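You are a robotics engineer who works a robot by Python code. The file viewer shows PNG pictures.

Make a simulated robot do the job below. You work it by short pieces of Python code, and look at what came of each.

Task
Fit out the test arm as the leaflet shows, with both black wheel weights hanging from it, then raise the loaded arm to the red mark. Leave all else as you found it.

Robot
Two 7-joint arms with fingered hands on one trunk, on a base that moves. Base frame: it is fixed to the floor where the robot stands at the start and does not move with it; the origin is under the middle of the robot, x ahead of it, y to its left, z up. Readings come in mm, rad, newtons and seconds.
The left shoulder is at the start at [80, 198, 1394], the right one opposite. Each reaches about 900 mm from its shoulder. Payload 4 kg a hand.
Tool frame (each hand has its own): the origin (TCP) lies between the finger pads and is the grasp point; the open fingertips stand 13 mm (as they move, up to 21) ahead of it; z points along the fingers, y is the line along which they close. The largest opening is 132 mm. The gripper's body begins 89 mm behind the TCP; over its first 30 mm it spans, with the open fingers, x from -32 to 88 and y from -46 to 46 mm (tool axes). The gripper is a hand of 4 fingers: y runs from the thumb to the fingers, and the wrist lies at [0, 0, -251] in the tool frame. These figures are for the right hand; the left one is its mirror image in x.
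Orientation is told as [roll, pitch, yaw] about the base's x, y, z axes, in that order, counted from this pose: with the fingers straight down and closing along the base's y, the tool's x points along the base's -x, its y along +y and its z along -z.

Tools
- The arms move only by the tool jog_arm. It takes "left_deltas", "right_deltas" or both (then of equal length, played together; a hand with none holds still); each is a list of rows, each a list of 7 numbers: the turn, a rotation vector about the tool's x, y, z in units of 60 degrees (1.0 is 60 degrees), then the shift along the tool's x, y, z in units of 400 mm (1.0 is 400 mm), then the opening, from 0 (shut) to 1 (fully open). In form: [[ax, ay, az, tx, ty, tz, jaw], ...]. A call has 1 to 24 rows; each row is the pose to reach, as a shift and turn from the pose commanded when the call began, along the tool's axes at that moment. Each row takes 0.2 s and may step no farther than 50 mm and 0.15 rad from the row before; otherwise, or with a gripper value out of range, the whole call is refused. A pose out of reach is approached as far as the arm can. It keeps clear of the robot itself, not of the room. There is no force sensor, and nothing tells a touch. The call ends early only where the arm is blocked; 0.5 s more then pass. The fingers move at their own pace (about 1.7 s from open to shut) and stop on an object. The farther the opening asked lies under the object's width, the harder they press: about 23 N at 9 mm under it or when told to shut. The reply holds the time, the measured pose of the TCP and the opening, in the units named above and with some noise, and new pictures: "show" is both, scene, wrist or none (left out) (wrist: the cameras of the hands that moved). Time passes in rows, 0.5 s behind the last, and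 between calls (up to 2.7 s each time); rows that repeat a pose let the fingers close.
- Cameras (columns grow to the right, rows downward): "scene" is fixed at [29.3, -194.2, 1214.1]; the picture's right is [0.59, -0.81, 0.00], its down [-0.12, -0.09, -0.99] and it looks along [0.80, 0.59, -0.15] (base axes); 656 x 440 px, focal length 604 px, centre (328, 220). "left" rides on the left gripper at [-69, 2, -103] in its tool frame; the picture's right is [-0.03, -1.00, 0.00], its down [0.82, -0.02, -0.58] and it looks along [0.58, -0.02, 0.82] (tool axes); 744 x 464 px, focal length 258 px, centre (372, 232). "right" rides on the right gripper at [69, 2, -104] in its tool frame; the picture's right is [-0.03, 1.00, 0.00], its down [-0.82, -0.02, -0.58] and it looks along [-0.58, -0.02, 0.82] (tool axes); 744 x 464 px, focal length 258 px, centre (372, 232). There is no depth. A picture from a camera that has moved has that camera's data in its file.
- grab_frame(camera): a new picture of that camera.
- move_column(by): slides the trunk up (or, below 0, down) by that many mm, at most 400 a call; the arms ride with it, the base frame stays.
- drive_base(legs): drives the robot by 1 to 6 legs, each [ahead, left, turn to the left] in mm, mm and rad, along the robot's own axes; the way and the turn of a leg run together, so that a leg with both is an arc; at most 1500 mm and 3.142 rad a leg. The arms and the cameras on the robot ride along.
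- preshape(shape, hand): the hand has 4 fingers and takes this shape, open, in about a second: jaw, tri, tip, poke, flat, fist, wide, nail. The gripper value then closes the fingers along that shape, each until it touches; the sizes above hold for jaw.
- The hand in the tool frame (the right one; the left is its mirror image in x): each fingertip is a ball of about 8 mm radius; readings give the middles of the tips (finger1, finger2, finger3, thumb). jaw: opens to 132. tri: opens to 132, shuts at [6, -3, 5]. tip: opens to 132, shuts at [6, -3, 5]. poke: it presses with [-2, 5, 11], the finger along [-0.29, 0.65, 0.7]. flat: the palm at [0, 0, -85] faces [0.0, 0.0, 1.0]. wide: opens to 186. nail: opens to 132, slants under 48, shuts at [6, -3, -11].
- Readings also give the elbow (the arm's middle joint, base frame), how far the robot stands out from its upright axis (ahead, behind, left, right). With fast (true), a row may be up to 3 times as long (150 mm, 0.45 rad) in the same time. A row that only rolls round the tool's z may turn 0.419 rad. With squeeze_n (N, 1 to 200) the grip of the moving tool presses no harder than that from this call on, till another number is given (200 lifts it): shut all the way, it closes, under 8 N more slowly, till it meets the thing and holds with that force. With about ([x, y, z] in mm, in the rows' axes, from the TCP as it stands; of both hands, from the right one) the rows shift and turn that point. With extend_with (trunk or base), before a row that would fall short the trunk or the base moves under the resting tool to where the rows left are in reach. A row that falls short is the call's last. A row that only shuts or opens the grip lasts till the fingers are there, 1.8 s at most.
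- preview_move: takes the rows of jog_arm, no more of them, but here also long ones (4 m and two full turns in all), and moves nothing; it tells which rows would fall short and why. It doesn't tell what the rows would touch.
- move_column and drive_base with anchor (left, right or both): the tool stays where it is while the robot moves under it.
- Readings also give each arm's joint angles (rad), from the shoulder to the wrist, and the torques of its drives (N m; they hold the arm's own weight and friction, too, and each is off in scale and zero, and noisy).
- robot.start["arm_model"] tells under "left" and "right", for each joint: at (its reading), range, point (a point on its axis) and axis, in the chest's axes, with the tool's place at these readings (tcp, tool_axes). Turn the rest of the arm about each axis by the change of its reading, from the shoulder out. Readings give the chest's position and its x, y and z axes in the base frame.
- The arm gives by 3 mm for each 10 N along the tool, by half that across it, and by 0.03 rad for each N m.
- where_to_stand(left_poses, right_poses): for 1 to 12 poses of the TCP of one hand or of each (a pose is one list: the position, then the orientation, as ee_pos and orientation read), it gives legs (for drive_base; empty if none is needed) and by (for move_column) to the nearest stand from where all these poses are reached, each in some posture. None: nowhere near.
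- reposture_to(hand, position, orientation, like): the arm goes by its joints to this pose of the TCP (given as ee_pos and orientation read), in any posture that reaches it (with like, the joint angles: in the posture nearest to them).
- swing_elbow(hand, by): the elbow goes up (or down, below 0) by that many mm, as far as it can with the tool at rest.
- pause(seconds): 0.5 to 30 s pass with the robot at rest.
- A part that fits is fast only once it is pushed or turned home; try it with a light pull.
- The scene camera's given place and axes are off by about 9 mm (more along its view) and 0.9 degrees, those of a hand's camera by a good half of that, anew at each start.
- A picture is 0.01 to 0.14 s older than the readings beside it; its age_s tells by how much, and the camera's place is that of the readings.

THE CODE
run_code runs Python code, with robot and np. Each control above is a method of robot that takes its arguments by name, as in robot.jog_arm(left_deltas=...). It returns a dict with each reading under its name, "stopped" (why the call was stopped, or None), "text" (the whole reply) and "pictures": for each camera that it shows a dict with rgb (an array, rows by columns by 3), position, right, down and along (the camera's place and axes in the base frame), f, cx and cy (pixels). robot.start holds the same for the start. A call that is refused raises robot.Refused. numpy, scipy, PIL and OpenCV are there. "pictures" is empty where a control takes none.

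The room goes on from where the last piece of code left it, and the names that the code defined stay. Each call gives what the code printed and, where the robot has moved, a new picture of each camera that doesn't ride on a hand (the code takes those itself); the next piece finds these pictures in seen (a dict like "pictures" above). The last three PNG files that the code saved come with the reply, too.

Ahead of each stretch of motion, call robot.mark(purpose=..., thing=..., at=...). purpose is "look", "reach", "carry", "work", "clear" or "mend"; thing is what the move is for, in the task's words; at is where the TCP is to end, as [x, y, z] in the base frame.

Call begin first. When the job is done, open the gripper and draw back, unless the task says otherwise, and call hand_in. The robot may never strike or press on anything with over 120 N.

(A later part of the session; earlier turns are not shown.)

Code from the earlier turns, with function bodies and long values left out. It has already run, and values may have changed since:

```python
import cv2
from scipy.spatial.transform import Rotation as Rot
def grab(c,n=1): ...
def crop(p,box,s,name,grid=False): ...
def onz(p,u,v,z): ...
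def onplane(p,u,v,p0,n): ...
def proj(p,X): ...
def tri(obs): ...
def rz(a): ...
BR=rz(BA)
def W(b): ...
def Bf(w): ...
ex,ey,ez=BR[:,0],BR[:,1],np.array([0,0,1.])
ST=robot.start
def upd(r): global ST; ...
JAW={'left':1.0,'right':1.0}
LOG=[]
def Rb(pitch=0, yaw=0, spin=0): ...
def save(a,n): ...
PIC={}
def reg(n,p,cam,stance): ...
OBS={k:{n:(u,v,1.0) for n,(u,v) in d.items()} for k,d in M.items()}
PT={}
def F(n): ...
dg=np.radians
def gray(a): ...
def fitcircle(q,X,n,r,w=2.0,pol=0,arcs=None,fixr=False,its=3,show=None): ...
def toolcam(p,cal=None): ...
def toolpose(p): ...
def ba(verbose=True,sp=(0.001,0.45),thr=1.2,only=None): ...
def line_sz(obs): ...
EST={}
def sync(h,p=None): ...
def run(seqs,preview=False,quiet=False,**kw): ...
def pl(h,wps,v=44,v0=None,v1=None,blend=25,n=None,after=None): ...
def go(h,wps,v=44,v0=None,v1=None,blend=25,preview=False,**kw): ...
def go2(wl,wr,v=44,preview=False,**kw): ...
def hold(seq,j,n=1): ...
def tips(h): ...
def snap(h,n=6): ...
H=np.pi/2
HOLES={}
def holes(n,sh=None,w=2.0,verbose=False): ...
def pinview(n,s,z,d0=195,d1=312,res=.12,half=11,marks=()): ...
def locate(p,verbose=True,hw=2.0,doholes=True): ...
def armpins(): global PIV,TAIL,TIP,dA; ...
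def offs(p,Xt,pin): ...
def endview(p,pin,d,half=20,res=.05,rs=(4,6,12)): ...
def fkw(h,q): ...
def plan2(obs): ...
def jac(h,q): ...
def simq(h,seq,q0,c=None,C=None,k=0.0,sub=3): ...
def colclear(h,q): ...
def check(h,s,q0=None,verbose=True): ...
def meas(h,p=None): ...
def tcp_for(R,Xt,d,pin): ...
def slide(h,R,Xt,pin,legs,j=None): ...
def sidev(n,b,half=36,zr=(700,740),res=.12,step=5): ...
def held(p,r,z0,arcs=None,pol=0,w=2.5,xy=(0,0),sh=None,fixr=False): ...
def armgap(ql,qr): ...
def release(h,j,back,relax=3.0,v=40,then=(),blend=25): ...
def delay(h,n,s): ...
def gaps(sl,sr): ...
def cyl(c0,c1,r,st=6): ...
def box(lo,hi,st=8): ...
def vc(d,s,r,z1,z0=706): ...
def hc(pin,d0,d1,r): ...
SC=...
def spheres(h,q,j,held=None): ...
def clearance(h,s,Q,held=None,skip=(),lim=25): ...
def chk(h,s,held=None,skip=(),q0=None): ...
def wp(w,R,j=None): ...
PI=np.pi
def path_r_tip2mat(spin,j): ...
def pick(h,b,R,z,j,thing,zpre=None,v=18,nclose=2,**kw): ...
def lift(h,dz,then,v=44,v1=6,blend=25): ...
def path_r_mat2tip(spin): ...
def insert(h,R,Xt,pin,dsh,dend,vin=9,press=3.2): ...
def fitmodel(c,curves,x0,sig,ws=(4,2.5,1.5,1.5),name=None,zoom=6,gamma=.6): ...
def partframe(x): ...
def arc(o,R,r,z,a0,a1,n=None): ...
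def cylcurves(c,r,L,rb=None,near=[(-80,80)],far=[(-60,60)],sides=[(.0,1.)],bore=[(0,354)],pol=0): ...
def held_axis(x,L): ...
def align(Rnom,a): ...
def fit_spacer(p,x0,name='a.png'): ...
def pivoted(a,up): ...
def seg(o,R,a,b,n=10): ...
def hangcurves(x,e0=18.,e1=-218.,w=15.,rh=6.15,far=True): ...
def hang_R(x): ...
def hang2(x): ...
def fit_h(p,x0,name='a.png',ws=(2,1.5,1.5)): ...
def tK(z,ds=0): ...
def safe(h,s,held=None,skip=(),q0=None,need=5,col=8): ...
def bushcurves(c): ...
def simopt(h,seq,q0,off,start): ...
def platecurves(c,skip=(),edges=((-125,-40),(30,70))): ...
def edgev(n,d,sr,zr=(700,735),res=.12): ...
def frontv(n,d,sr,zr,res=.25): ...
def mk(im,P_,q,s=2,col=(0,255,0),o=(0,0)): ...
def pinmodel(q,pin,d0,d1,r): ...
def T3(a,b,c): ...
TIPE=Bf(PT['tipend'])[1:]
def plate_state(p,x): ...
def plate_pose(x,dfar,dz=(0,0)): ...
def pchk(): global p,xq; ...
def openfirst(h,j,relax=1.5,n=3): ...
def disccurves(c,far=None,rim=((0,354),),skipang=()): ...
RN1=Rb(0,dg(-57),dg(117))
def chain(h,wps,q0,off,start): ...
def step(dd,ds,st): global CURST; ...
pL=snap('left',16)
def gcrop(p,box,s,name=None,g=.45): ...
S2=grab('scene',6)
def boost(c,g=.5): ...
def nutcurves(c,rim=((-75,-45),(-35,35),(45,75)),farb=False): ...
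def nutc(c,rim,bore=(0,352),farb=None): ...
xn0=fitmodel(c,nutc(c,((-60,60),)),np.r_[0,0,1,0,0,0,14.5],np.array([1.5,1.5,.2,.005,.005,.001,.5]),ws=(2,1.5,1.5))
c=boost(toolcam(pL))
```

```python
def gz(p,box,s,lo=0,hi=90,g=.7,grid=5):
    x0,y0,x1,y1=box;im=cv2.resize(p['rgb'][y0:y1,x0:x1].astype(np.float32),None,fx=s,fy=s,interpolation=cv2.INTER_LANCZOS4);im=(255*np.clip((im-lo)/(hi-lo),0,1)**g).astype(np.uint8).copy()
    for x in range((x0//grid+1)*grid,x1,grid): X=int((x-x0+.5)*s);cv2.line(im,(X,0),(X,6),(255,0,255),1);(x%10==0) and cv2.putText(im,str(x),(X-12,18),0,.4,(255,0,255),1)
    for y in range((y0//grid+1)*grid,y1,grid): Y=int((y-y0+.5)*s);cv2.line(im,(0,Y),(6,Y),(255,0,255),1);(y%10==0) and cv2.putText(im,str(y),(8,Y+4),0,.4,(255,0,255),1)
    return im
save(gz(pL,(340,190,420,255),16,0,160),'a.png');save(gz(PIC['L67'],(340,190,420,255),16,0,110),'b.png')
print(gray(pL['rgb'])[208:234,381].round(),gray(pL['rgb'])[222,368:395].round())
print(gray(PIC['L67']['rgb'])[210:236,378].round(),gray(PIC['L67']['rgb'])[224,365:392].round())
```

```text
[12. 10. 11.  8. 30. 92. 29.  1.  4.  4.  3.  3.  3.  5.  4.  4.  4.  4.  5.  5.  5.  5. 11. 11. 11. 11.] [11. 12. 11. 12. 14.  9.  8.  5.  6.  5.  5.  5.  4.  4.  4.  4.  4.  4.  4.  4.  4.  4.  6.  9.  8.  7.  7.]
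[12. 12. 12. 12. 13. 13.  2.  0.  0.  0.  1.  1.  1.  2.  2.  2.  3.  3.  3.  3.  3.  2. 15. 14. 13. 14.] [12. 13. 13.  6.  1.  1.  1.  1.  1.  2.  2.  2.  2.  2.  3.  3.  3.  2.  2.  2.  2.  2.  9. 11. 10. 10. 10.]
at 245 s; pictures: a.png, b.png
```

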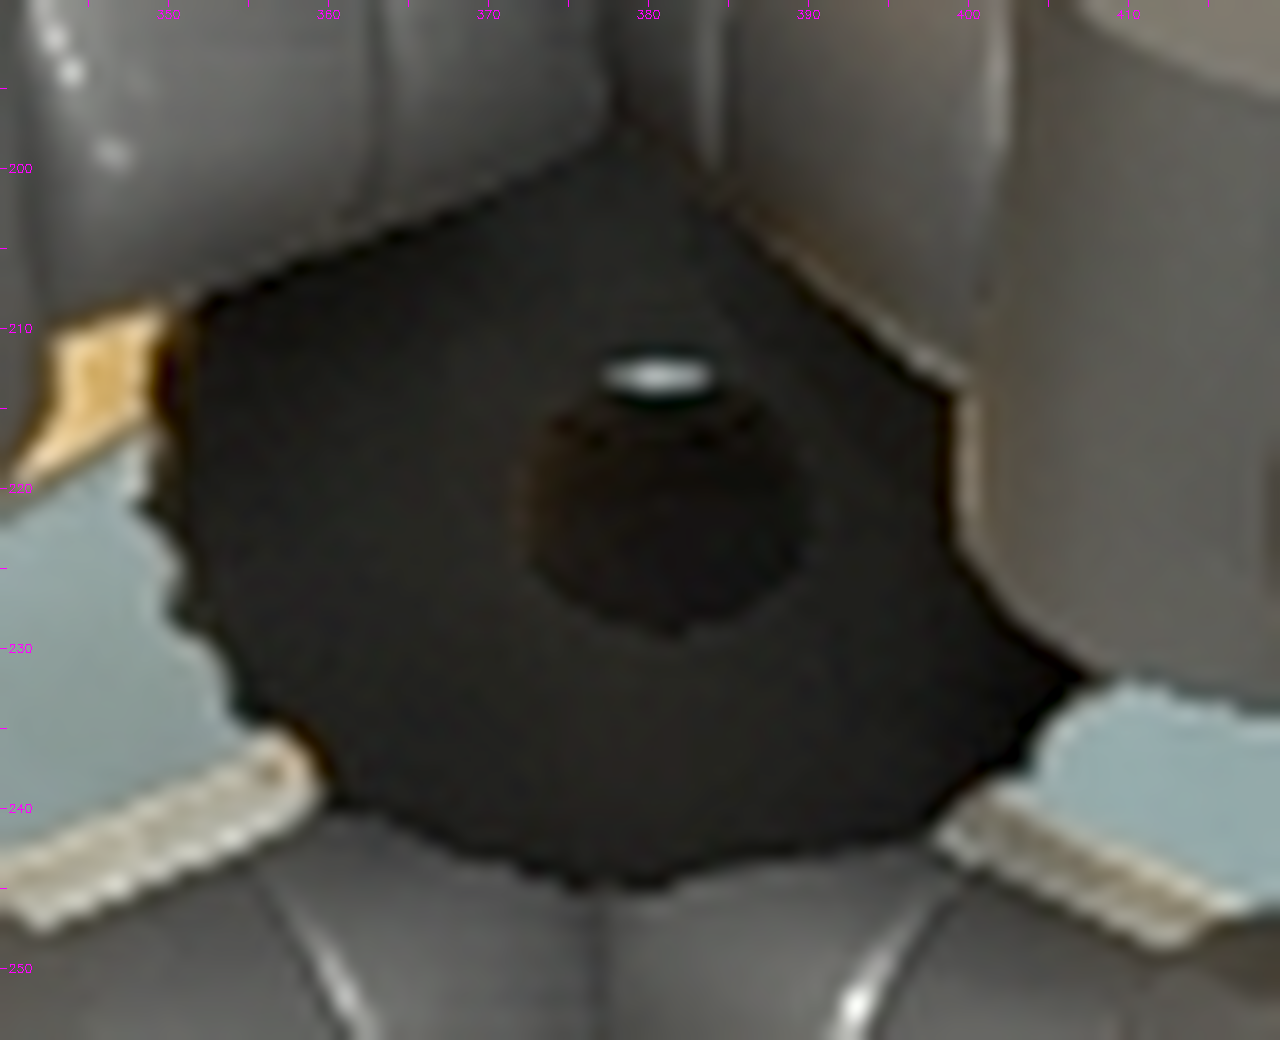

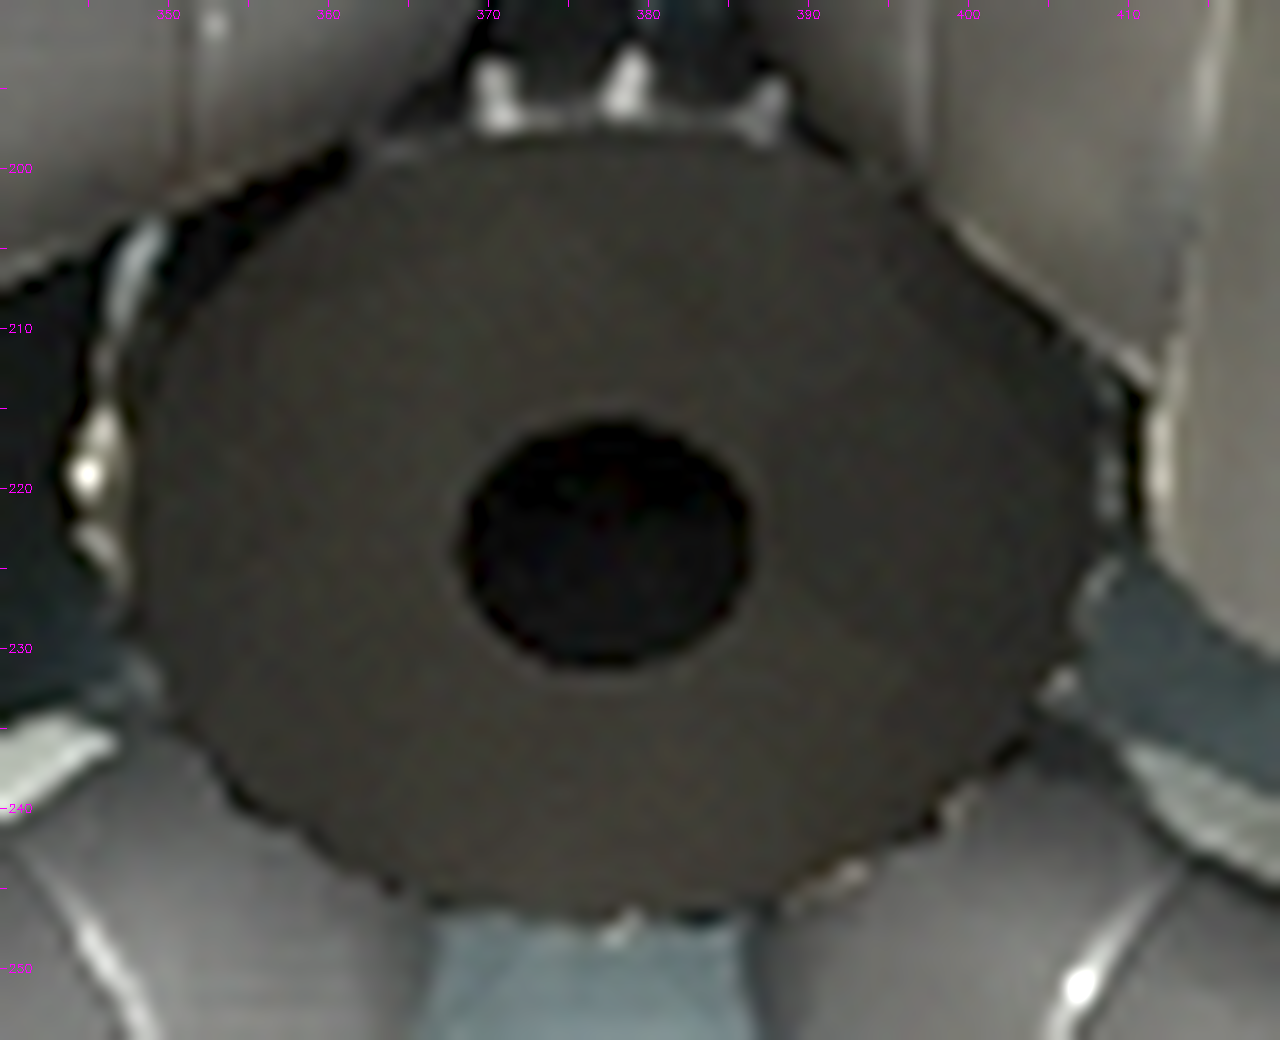

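```python
sr=pl('right',[wp((-10,128,1040),Rb(dg(42),dg(-25),dg(150)),.45),(W([82,125.2,775]),Rb(dg(2),dg(-56),dg(118)),.42),(W([80.4,125.2,750]),RN1,.42)],v=44,v1=7)
safe('right',sr);assert gaps([(*EST['left'],0)],sr)>170
run({'right':sr})
p=snap('right');locate(p,doholes=False)
sh=[];q=F(p['name'])
Y,rr,e=fitcircle(q,W([80.4,125.2,720.2]),ez,4.3,w=3,pol=0,show=sh);print(Bf(Y),rr,e)
obs=[(q,*proj(q,Y))]
for n in('R14','R15','R9','R55'):
    q2=F(n);Y_,rr,e=fitcircle(q2,W([80.4,125.2,720.2]),ez,4.3,w=2,pol=0,show=sh);obs.append((q2,*proj(q2,Y_)));print(n,Bf(Y_),rr,e)
print(Bf(tri(obs)[0]),tri(obs)[1])
crop(p,(0,0,744,464),1.6,'b.png')
S2=grab('scene',8);u=proj(F('S'),EST['left'][0]).astype(int);crop(S2,(u[0]-40,u[1]-40,u[0]+40,u[1]+30),10,'a.png');tips('left')
```

```text
right check: column 70.0 end q [ 0.84  0.45  0.94  0.21  0.64 -1.96  1.25] margins [0.74 1.05 0.4  0.18 1.09 0.88 1.74] miss 0.0 min|q6| 1.39
  near: {} of 16
left check: column 90.0 end q [-0.68 -0.07  1.31  0.67  0.96 -2.46  0.99] margins [1.19 1.08 0.35 0.63 1.9  0.4  2.01] miss 0.0 min|q6| 2.46
right check: column 70.0 end q [ 0.84  0.45  0.94  0.21  0.64 -1.96  1.25] margins [0.74 1.05 0.4  0.18 1.09 0.88 1.74] miss 0.0 min|q6| 1.39
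gaps [301, 302, 303, 305, 307, 309, 311, 313, 315, 316, 316, 317, 318, 319, 320, 320]
right at [ 79.8 124.  749.5] err [-0.6 -1.2 -0.5] rot [ 0.  1. -3.] grip 56.1 q [ 0.85  0.45  0.97  0.18  0.63 -1.94  1.23] t 248.6
pic R71
no landmarks
[ 79.585 126.953 720.2  ] 4.269741958880458 0.04027440840216594
R14 [ 79.86  125.991 720.2  ] 4.349727005785382 0.045539738967962595
R15 [ 79.582 125.787 720.2  ] 4.363078260736033 0.041943181097403526
R9 [ 79.916 126.116 720.2  ] 4.305744620957785 0.045310813465844646
R55 [ 79.763 122.614 720.2  ] 3.913300536541608 0.14269806329266777
[ 79.538 126.775 721.193] [array([0.3, 0.9]), array([-0.4,  0.4]), array([0.5, 0.7]), array([-0.1,  0. ]), array([-0.1, -0.5])]
left tips [[-17.6, 4.9, 4.0], [18.5, 5.4, 4.0], [18.2, -5.1, 3.3], [-19.0, -4.0, 5.5]] w 0.2
at 249 s; pictures: scene, b.png, a.png
```

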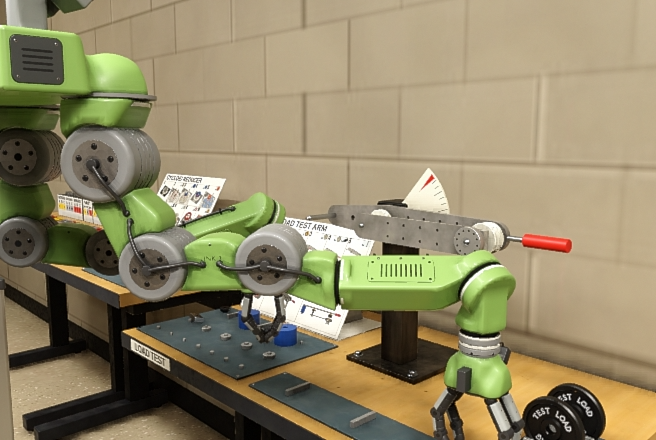

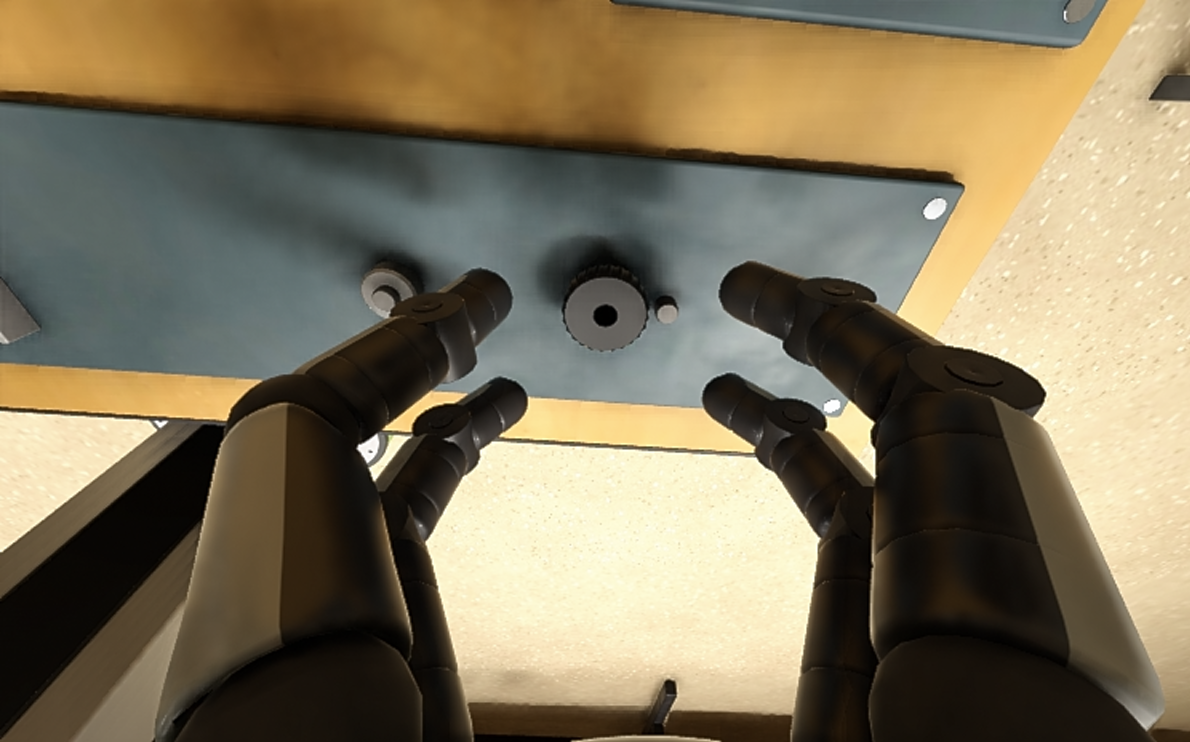

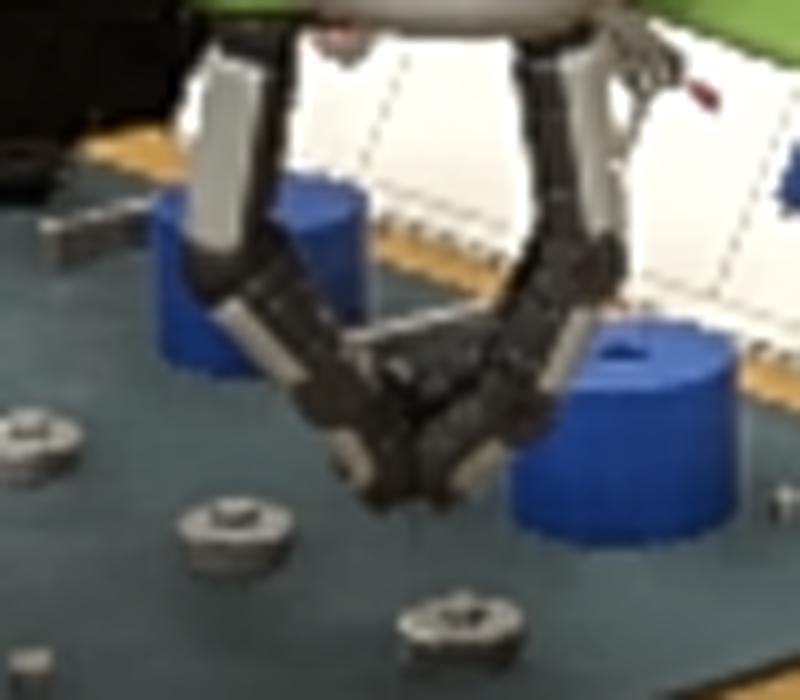

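```python
sync('right',p)
bn=Bf(onz(q,*proj(q,Y),720.6));print(bn)
robot.mark(purpose='reach',thing='black nut for the tip pin',at=W([bn[0],bn[1],721.5]).tolist())
s=pl('right',[(W([bn[0],bn[1],737]),RN1,.33),(W([bn[0],bn[1],721.5]),RN1,.33)],v=12,v1=3,blend=5);s=hold(s,.33);s=hold(s,0,4)
run({'right':s},squeeze_n=12);tips('right')
p=snap('right',8);c=boost(toolcam(p))
xr0=fitmodel(c,nutc(c,((-60,60),)),np.r_[0,0,1,0,0,0,14.45],np.array([2,2,1,.01,.01,.001,.2]),ws=(4,2,1.5,1.5),name='a.png',zoom=9,gamma=1)
gcrop(p,(300,140,470,300),6,'b.png',.6);
```

```text
sync right [-0.5 -1.2 -0.5] [ 0.2  0.7 -2.7]
[ 79.79  126.976 720.6  ]
right at [ 80.7 126.1 721.5] err [ 0.9 -0.9 -0. ] rot [-0. -0. -2.] grip 0.2 q [ 0.85  0.44  0.91  0.19  0.6  -1.87  1.2 ] t 252.3
right tips [[17.9, 7.9, 4.1], [-17.8, 6.1, 3.6], [-18.0, -5.6, 3.5], [19.9, -4.2, 4.4]] w 0.2
pic R72
fit [-1.241  0.552  1.487  0.002  0.002  0.    14.752] sd [0.446 0.062 0.664 0.008 0.009 0.001 0.117] med 0.25 n 88
at 252 s; pictures: scene, a.png, b.png
```

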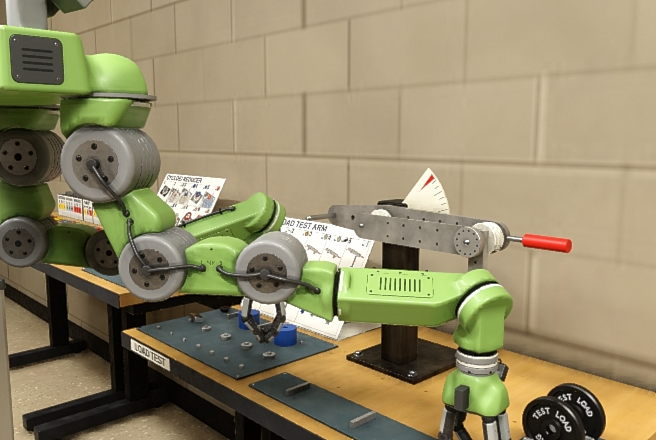

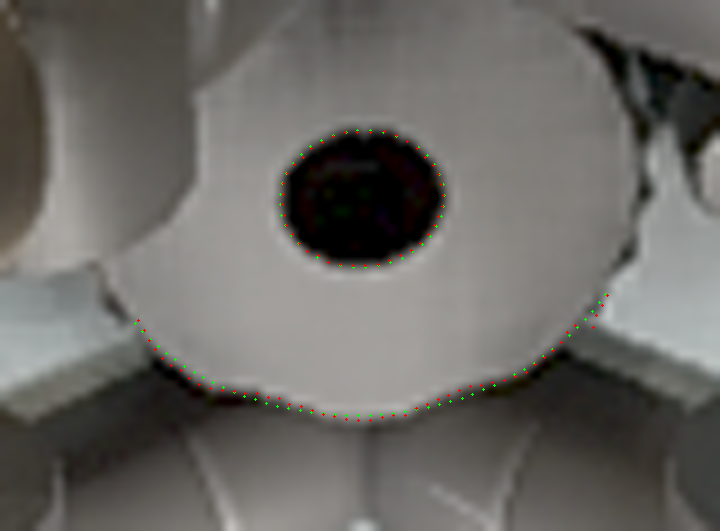

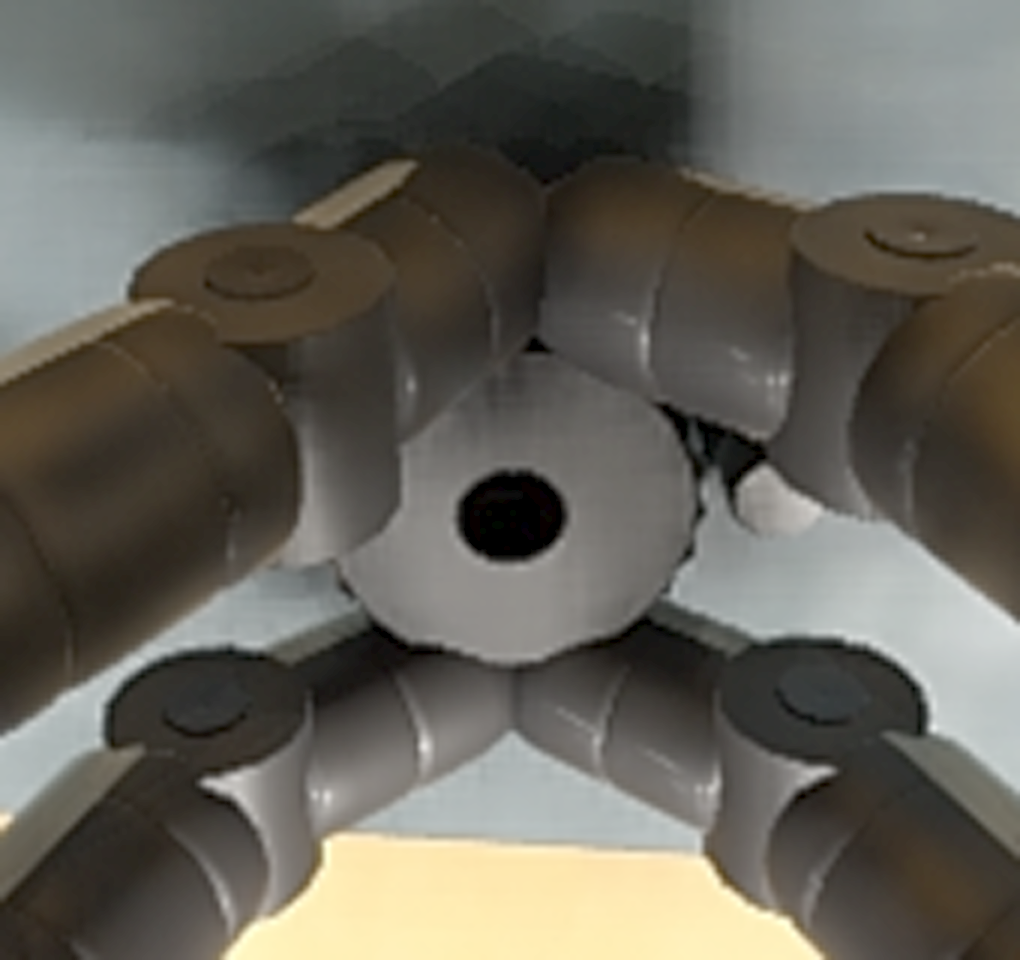

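```python
SC.pop('nut1',None)
PIVE=np.array([503.4,1030.1])
def plan_both(spR,spL):
    RR=Rb(H,0,spR);RL=Rb(H,0,spL)
    sr=lift('right',12,[(W([85,130,780]),Rb(dg(4),dg(-50),dg(112)),0),wp((5,190,1035),Rb(dg(45),dg(-15),dg(45)),0),(W([170,238,1015]),Rb(dg(86),0,spR+.1),0),(W([185,*TIPE]),RR,0)],v=44,v1=6)
    sl=pl('left',[wp((10,580,1050),Rb(dg(42),dg(-22),dg(55)),0),(W([178,508,1015]),Rb(dg(86),0,spL+.05),0),(W([194,*PIVE]),RL,0)],v=40,v1=6)
    sl=delay('left',len(sr)-len(sl),sl) if len(sr)>len(sl) else sl
    return sl,sr
sl,sr=plan_both(-.7,.35)
Qr=chk('right',sr,held=[(0,0,8,9)]);Ql=chk('left',sl,held=[(0,0,8,9)]);gaps(sl,sr)
```

```text
right check: column 43.0 end q [ 0.94 -0.19  0.81  1.55  1.54 -1.26 -2.8 ] margins [0.9  0.84 0.44 0.15 1.32 0.88 0.2 ] miss 0.0 min|q6| 1.26
  near: {'postN1': (10, 'finger', 0), 'bench': (2, 'held', 0), 'tipPin': (9, 'held', 33), 'discOn': (16, 'held', 33)} of 34
left check: column 90.0 end q [-1.1   0.2   0.75  1.04 -0.99 -1.36  2.72] margins [0.76 1.06 0.34 0.63 1.88 0.4  0.28] miss 0.0 min|q6| 1.36
  near: {'pivPin': (10, 'held', 33), 'fplate': (17, 'held', 33)} of 34
left check: column 90.0 end q [-1.1   0.2   0.75  1.04 -0.99 -1.36  2.72] margins [0.76 1.06 0.34 0.63 1.88 0.4  0.28] miss 0.0 min|q6| 1.36
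right check: column 43.0 end q [ 0.94 -0.19  0.81  1.55  1.54 -1.26 -2.8 ] margins [0.9  0.84 0.44 0.15 1.32 0.88 0.2 ] miss 0.0 min|q6| 1.26
gaps [319, 319, 318, 316, 314, 312, 311, 310, 309, 308, 307, 307, 306, 304, 301, 298, 293, 288, 280, 272, 263, 253, 245, 236, 228, 218, 209, 200, 191, 183, 176, 174, 177, 179]
at 252 s; pictures: none, as the robot has not moved
```

```python
robot.mark(purpose='carry',thing='black nuts for the tip and pivot pins',at=W([195,*TIPE]).tolist())
run({'left':sl,'right':sr});tips('left');tips('right')
for i,a in enumerate((-60,-20,20,60)):
    for t,b in(('t',13),('u',-13)): HOLES[f'f{i}{t}']=(np.array([228.1,373.5+a,1029.8+b]),2.8)
for n in('R64','R66','R68'): print(holes(n,w=2.0),end=' ')
p=snap('right',8);locate(p);pL=snap('left',8);locate(pL)
print({k:Bf(PT[k]).round(1).tolist() for k in HOLES if k[0]=='f' and k in PT})
gcrop(p,(0,0,744,464),1.6,'a.png',.8);gcrop(pL,(0,0,744,464),1.6,'b.png',.8)
save(np.hstack([gcrop(p,(320,160,440,280),6,None,.5),gcrop(pL,(320,160,440,280),6,None,.5)]),'c.png')
```

```text
left at [ 194.4  504.1 1029.6] err [ 0.4  0.7 -0.5] rot [-6.  1.  2.] grip 0.2 q [-1.1   0.2   0.76  1.03 -0.99 -1.37  2.73] t 261.0
right at [ 184.9  244.8 1030.7] err [-0.1  1.3  0.6] rot [-2.  0. -0.] grip 0.2 q [ 0.94 -0.15  0.72  1.62  1.54 -1.28 -2.77] t 261.0
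left tips [[-17.6, 4.9, 4.0], [18.5, 5.4, 4.0], [18.2, -5.1, 3.3], [-19.0, -4.0, 5.5]] w 0.2
right tips [[17.6, 7.5, 3.9], [-17.8, 6.1, 3.6], [-18.0, -5.6, 3.5], [18.6, -2.7, 4.7]] w 0.2
10 9 9 pic R73
R73 tracked 50 holes 0 med 0.13 max 1.40 pn [ 1.6 -0.4 -0.9] [0.1 0.1 0.1] ['lh59']
pic L74
L74 tracked 38 holes 10 med 0.07 max 0.88 pn [ 0.6 -0.4 -0.4] [-0.4 -0.2  0.1] ['bp1']
{'f0t': [228.1, 313.4, 1042.1], 'f0u': [228.1, 313.5, 1016.8], 'f1t': [228.2, 353.4, 1042.1], 'f1u': [228.3, 353.3, 1016.0], 'f2t': [228.3, 393.4, 1042.1], 'f2u': [228.4, 393.4, 1016.1], 'f3t': [228.4, 433.4, 1042.1], 'f3u': [228.5, 433.4, 1016.1]}
at 261 s; pictures: scene, a.png, b.png, c.png
```

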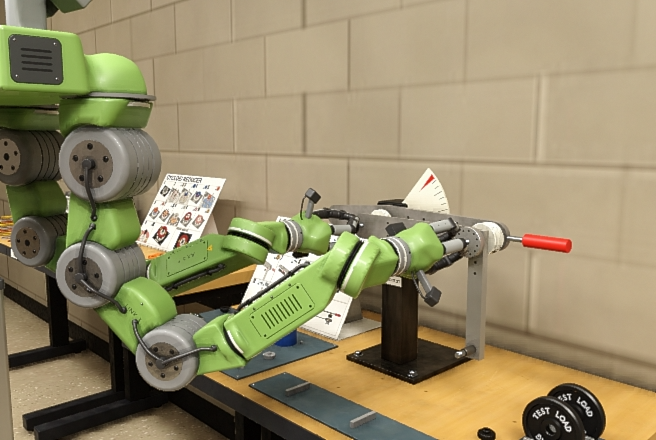

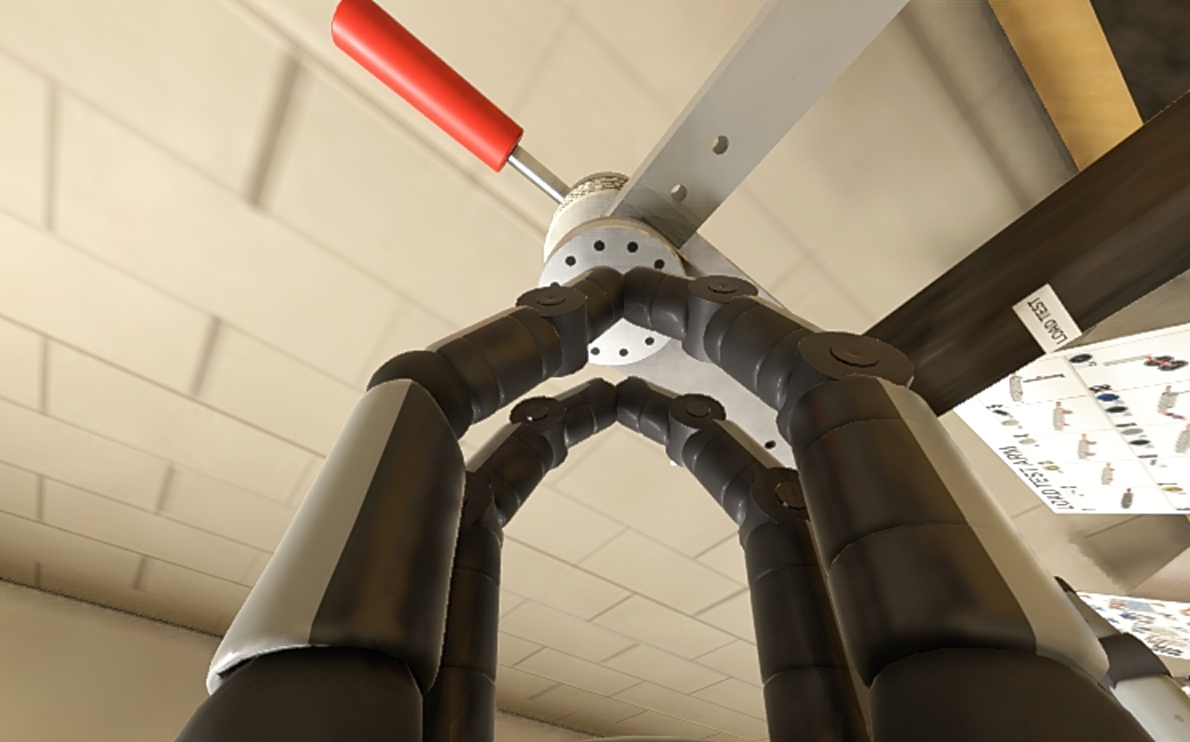

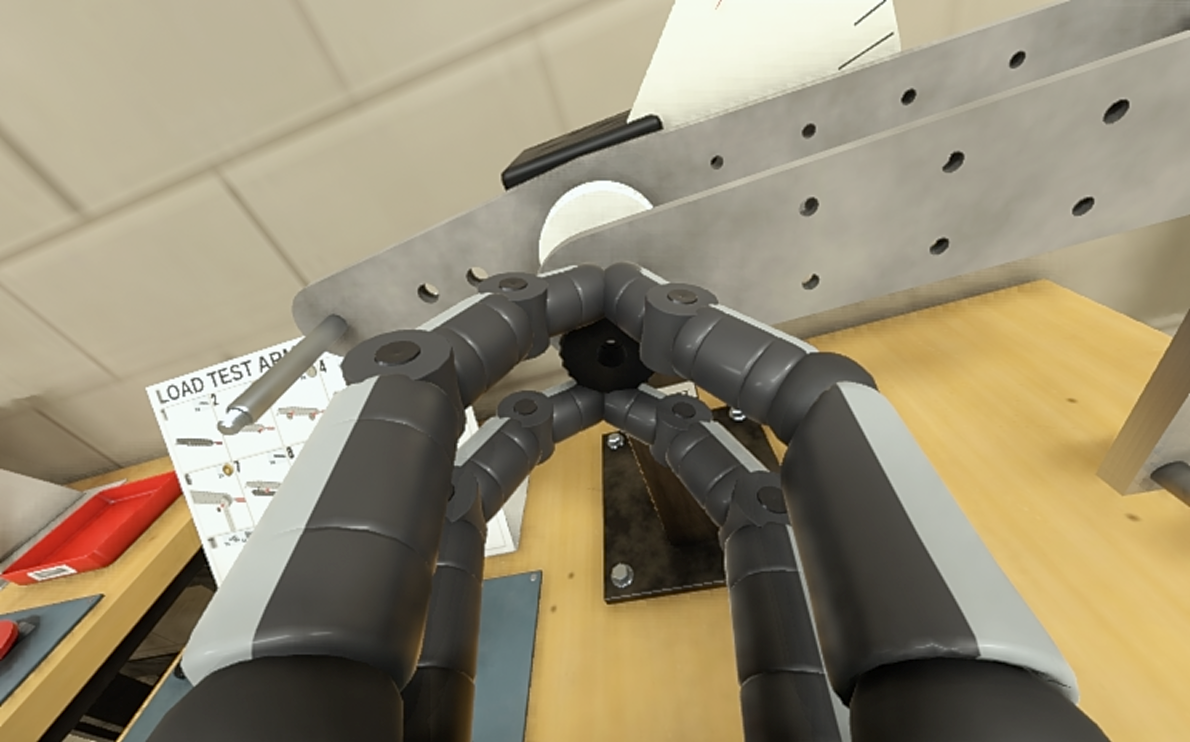

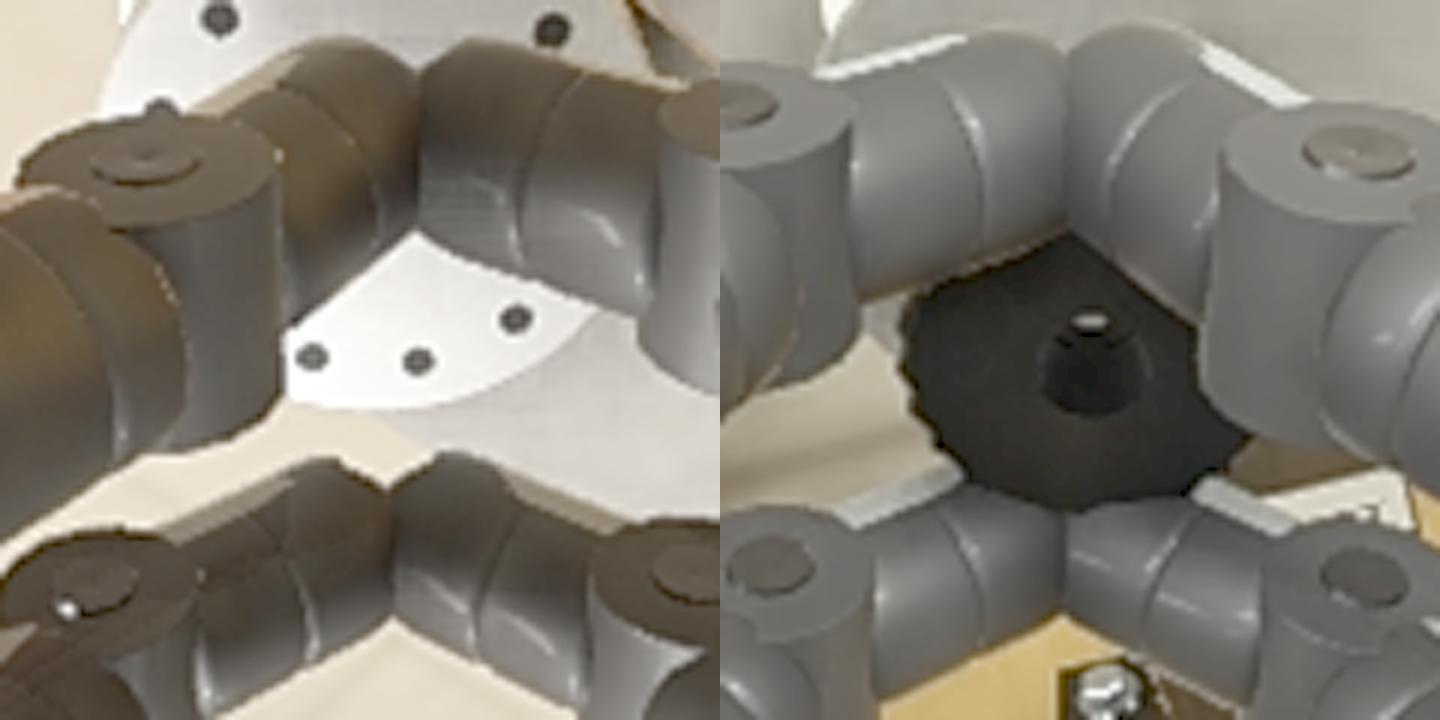

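```python
S3=reg('S3',grab('scene',10),'scene',None) if False else grab('scene',10)
qs=dict(F('S'));qs['rgb']=S3['rgb'];QS=lambda p:{**F('S'),'rgb':p['rgb']}
gcrop(S3,(420,370,656,440),6,'a.png',.7);gcrop(S3,(466,418,506,440),24,'b.png',.5)
for z in(701,708,716): print(z,Bf(onz(qs,486,433,z)).round(1))
d=np.abs(S3['rgb'].astype(int)-PIC['S']['rgb'].astype(int)).max(2).astype(np.uint8);crop(np.dstack([d]*3),(328,300,656,440),4,'c.png')
```

```text
701 [212.8 186.7 701. ]
708 [200.9 179.4 708. ]
716 [187.2 171.2 716. ]
at 261 s; pictures: a.png, b.png, c.png
```

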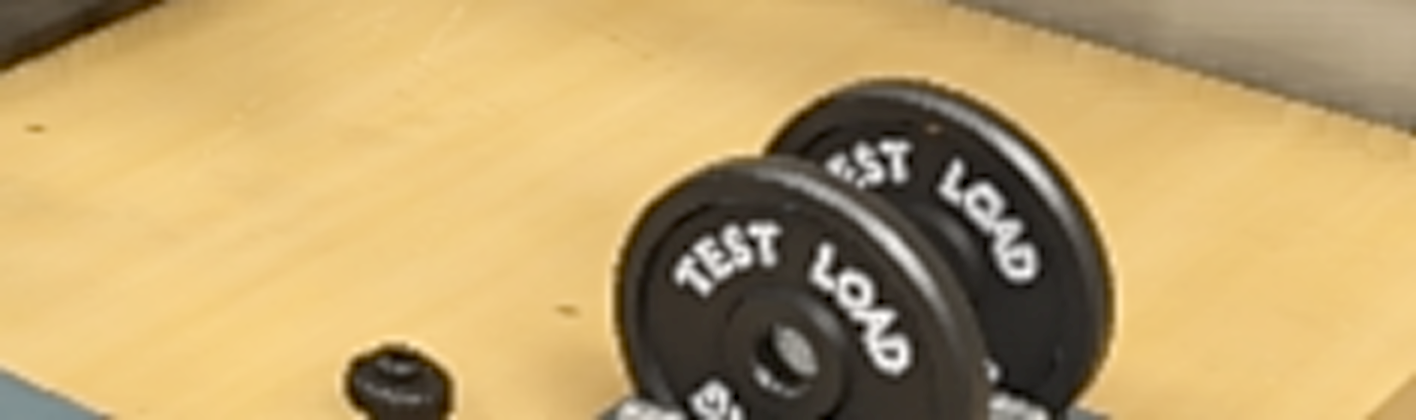

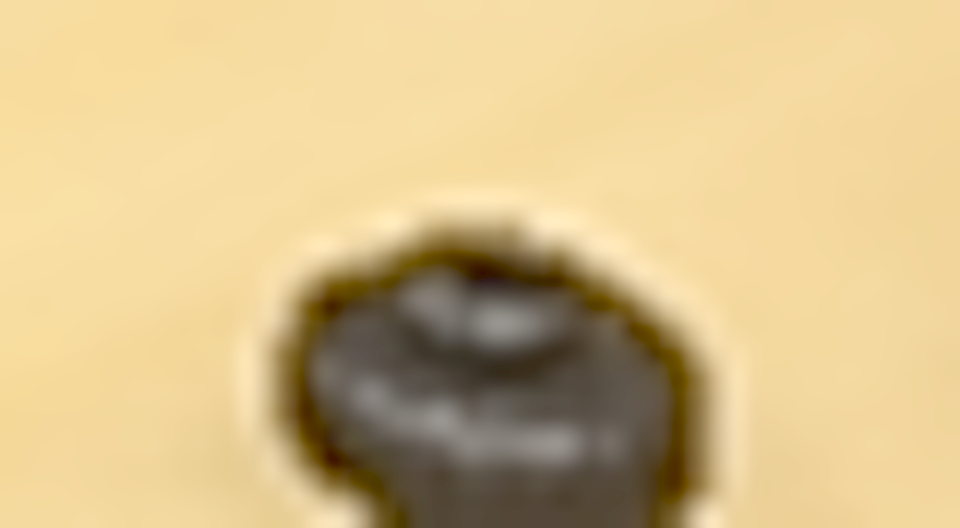

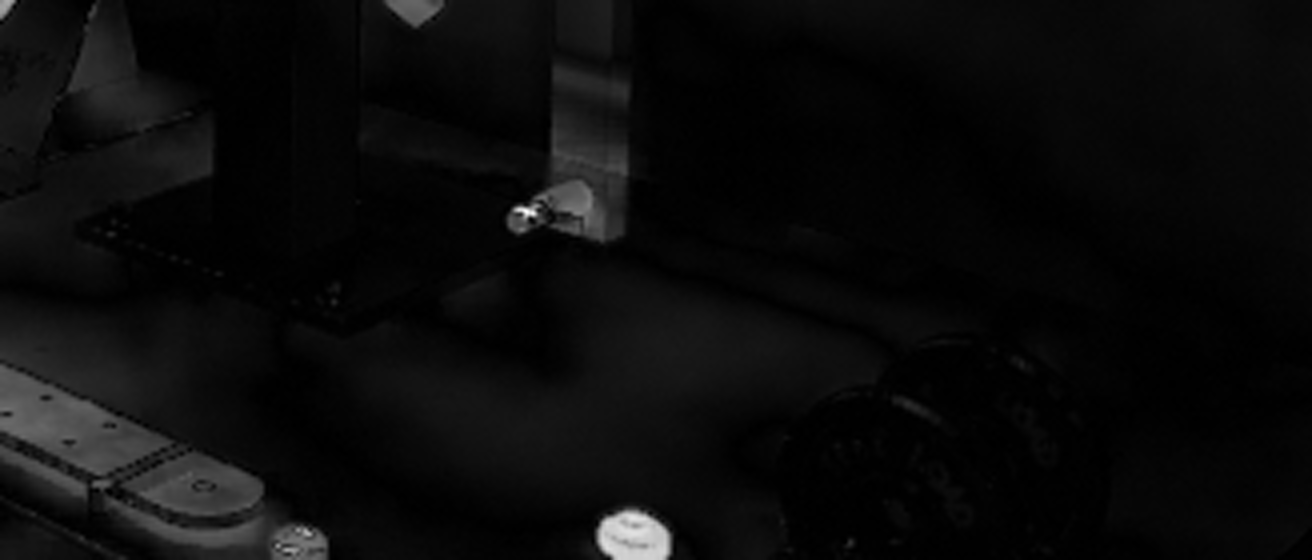

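```python
c=toolcam(pL)
g=gray(pL['rgb'])[208:219,374:389];w=np.clip(g-30,0,None);yy,xx=np.mgrid[208:219,374:389];u=((xx*w).sum()/w.sum(),(yy*w).sum()/w.sum());print('sliver',u)
for z in(14.7,15.7,16.7): print(z,onplane(c,u[0],u[1]+.5,[0,0,z],np.array([0,0,1.])).round(2)-[4.3,0,0],onplane(c,381.2,221.2,[0,0,z-15],np.array([0,0,1.])).round(2))
XL=onplane(c,u[0],u[1]+.5,[0,0,16],np.array([0,0,1.]))-[4.3,0,0]
offs(pL,XL,PIVE)
sync('left',pL)
RL=Rb(H,0,.35)
robot.mark(purpose='carry',thing='black nut for the pivot pin',at=W([207,*PIVE]).tolist())
run({'left':slide('left',RL,XL,PIVE,[(202,4,4,2.5),(208.5,1.8,1.8,1.5)])});tips('left')
pL=snap('left',8);locate(pL);offs(pL,XL,PIVE)
save(np.hstack([gz(PIC[n],(340,185,420,255),9,0,140) for n in('L74',pL['name'])]),'a.png')
```

```text
sliver (np.float64(381.4070796460177), np.float64(213.0))
14.7 [-1.35 -2.24 14.7 ] [-2.16 -1.45 -0.3 ]
15.7 [-0.73 -2.3  15.7 ] [-1.51 -1.51  0.7 ]
16.7 [-0.12 -2.36 16.7 ] [-0.85 -1.57  1.7 ]
part at [ 209.32  501.41 1029.7 ] off pin (s,z) [-1.99 -0.4 ] axis [ 1.     0.    -0.001]
sync left [-0.7  0.4 -0.1] [-6.6  0.9  0.2]
left at [ 207.7  504.7 1029.4] err [-0.8 -1.  -1. ] rot [ 3. -4. -1.] grip 0.2 q [-1.07  0.22  0.75  1.01 -1.   -1.33  2.72] t 262.9
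left tips [[-18.6, 6.6, 4.4], [18.5, 5.4, 4.0], [18.2, -5.1, 3.3], [-19.0, -4.0, 5.5]] w 0.2
pic L75
L75 tracked 35 holes 9 med 0.07 max 0.54 pn [ 0.1 -0.   0.7] [ 0.1  0.7 -0.1] []
part at [ 222.93  503.2  1029.44] off pin (s,z) [-0.2  -0.66] axis [ 1.    -0.     0.004]
at 263 s; pictures: scene, a.png
```

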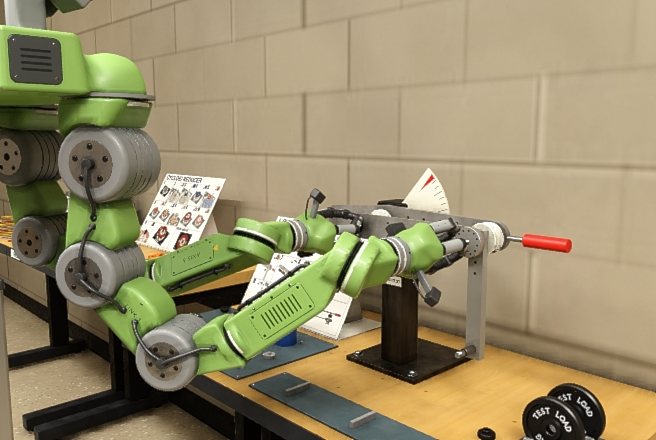

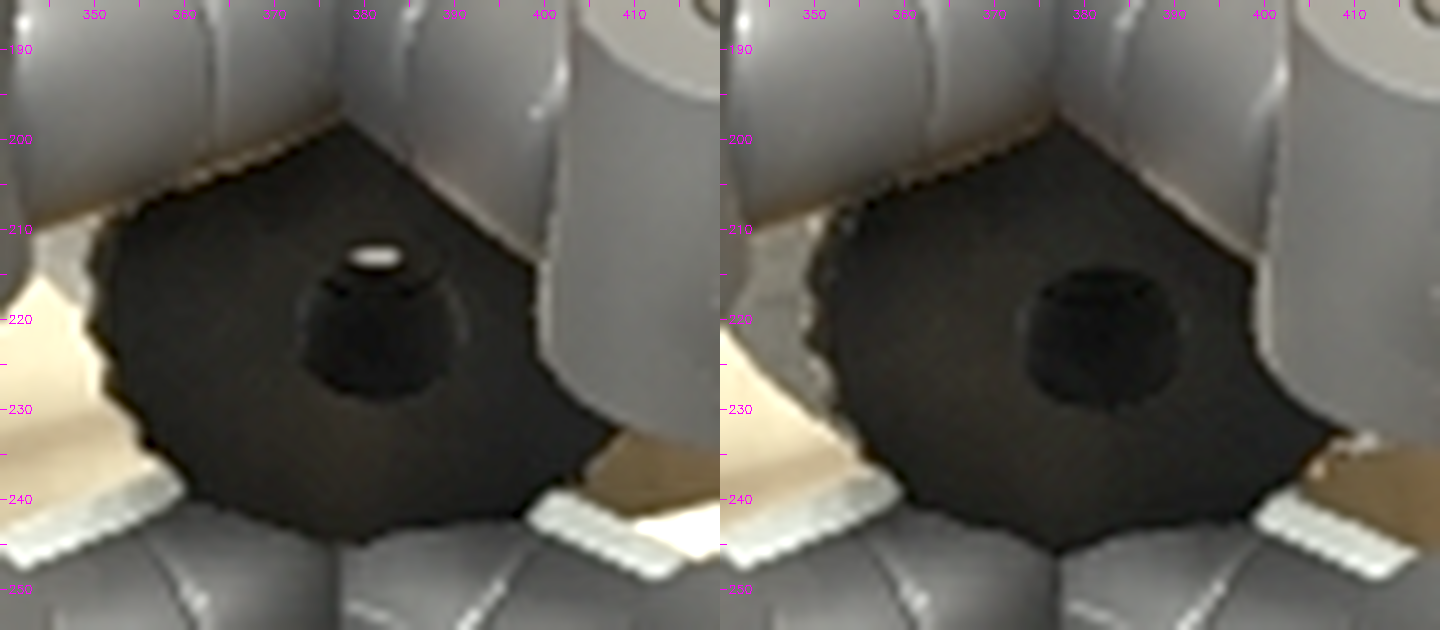

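```python
def ramp(a0,a1,vmax=.41):
    L=abs(a1-a0);n=int(np.ceil(L/vmax+1));w=np.ones(n);w[0]=w[-1]=.5;return a0+np.sign(a1-a0)*np.cumsum(w)/w.sum()*L
def rollrun(specs,**kw):
    """specs[h]: list of (roll about tool z from the present commanded pose, TCP in the world, jaw)"""
    N=max(len(v) for v in specs.values());specs={h:v+[v[-1]]*(N-len(v)) for h,v in specs.items()}
    nc=-(-N//24);cuts=np.linspace(0,N,nc+1).round().astype(int);base={h:0. for h in specs};R00={h:EST[h][1] for h in specs}
    for a,b in zip(cuts[:-1],cuts[1:]):
        arg={}
        for h,v in specs.items():
            p0,R=EST[h];arg[h+'_deltas']=[[0,0,float((t-base[h])/(PI/3)),*map(float,R.T@(pp-p0)/400),float(j)] for t,pp,j in v[a:b]]
        r=upd(robot.jog_arm(**arg,show='none',**kw));LOG.append(r)
        for h,v in specs.items(): t,pp,j=v[b-1];EST[h]=(pp,R00[h]@rz(t));JAW[h]=j;base[h]=t
        if r.get('stopped'): print(r['text']);raise RuntimeError('stopped: '+str(r['stopped']))
    for h in specs:
        p_,R=meas(h);print(h,'at',Bf(p_).round(1),'err',(BR.T@(p_-EST[h][0])).round(1),'rot',(BR.T@Rot.from_matrix(R@EST[h][1].T).as_rotvec()*1e3).round(0),'q',np.round(ST[h+'_joint angles'],2),'tq7',ST[h+'_joint torques'][-1] if h+'_joint torques' in ST else '', 't',ST['clock'])
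print([k for k in ST if k.startswith('left')])
R=EST['left'][1];A=ramp(0,5.5)
spec=[(0,tcp_for(R,XL,209.6,PIVE),0)]+[(a,tcp_for(R@rz(a),XL*[1-.4*a/5.5,1-.4*a/5.5,1],209.6+1.25*a/(2*PI),PIVE),0) for a in A]
robot.mark(purpose='work',thing='black nut on the pivot pin',at=spec[-1][1].tolist())
rollrun({'left':spec});tips('left')
pL=snap('left',8);locate(pL);offs(pL,XL,PIVE)
save(np.hstack([gz(PIC[n],(340,185,420,255),9,0,140) for n in('L75',pL['name'])]),'a.png');gcrop(pL,(0,0,744,464),1.6,'b.png',.8);
```

```text
['left_ee_pos', 'left_orientation', 'left_grip_width', 'left_shape', 'left_fingertips', 'left_joint angles', 'left_joint torques', 'left_elbow', "left joints allow a turn about the tool's z of"]
left at [ 210.1  504.7 1028.4] err [-0.6  0.1 -0.8] rot [5. 4. 0.] q [-1.07  0.08  1.34  0.31 -1.12 -1.29 -2.54] tq7 0.02 t 266.6
left tips [[-18.8, 4.8, 3.9], [17.8, 4.5, 3.7], [18.2, -5.1, 3.3], [-18.9, -2.0, 3.6]] w 0.2
pic L76
L76 tracked 55 holes 6 med 0.13 max 1.17 pn [-1.3 -0.6 -1. ] [-0.5  0.4 -0.2] ['dl0', 'dl1', 'dl3', 'dm1']
part at [ 225.12  503.18 1030.05] off pin (s,z) [-0.22 -0.05] axis [ 1.    -0.002 -0.003]
at 267 s; pictures: scene, a.png, b.png
```

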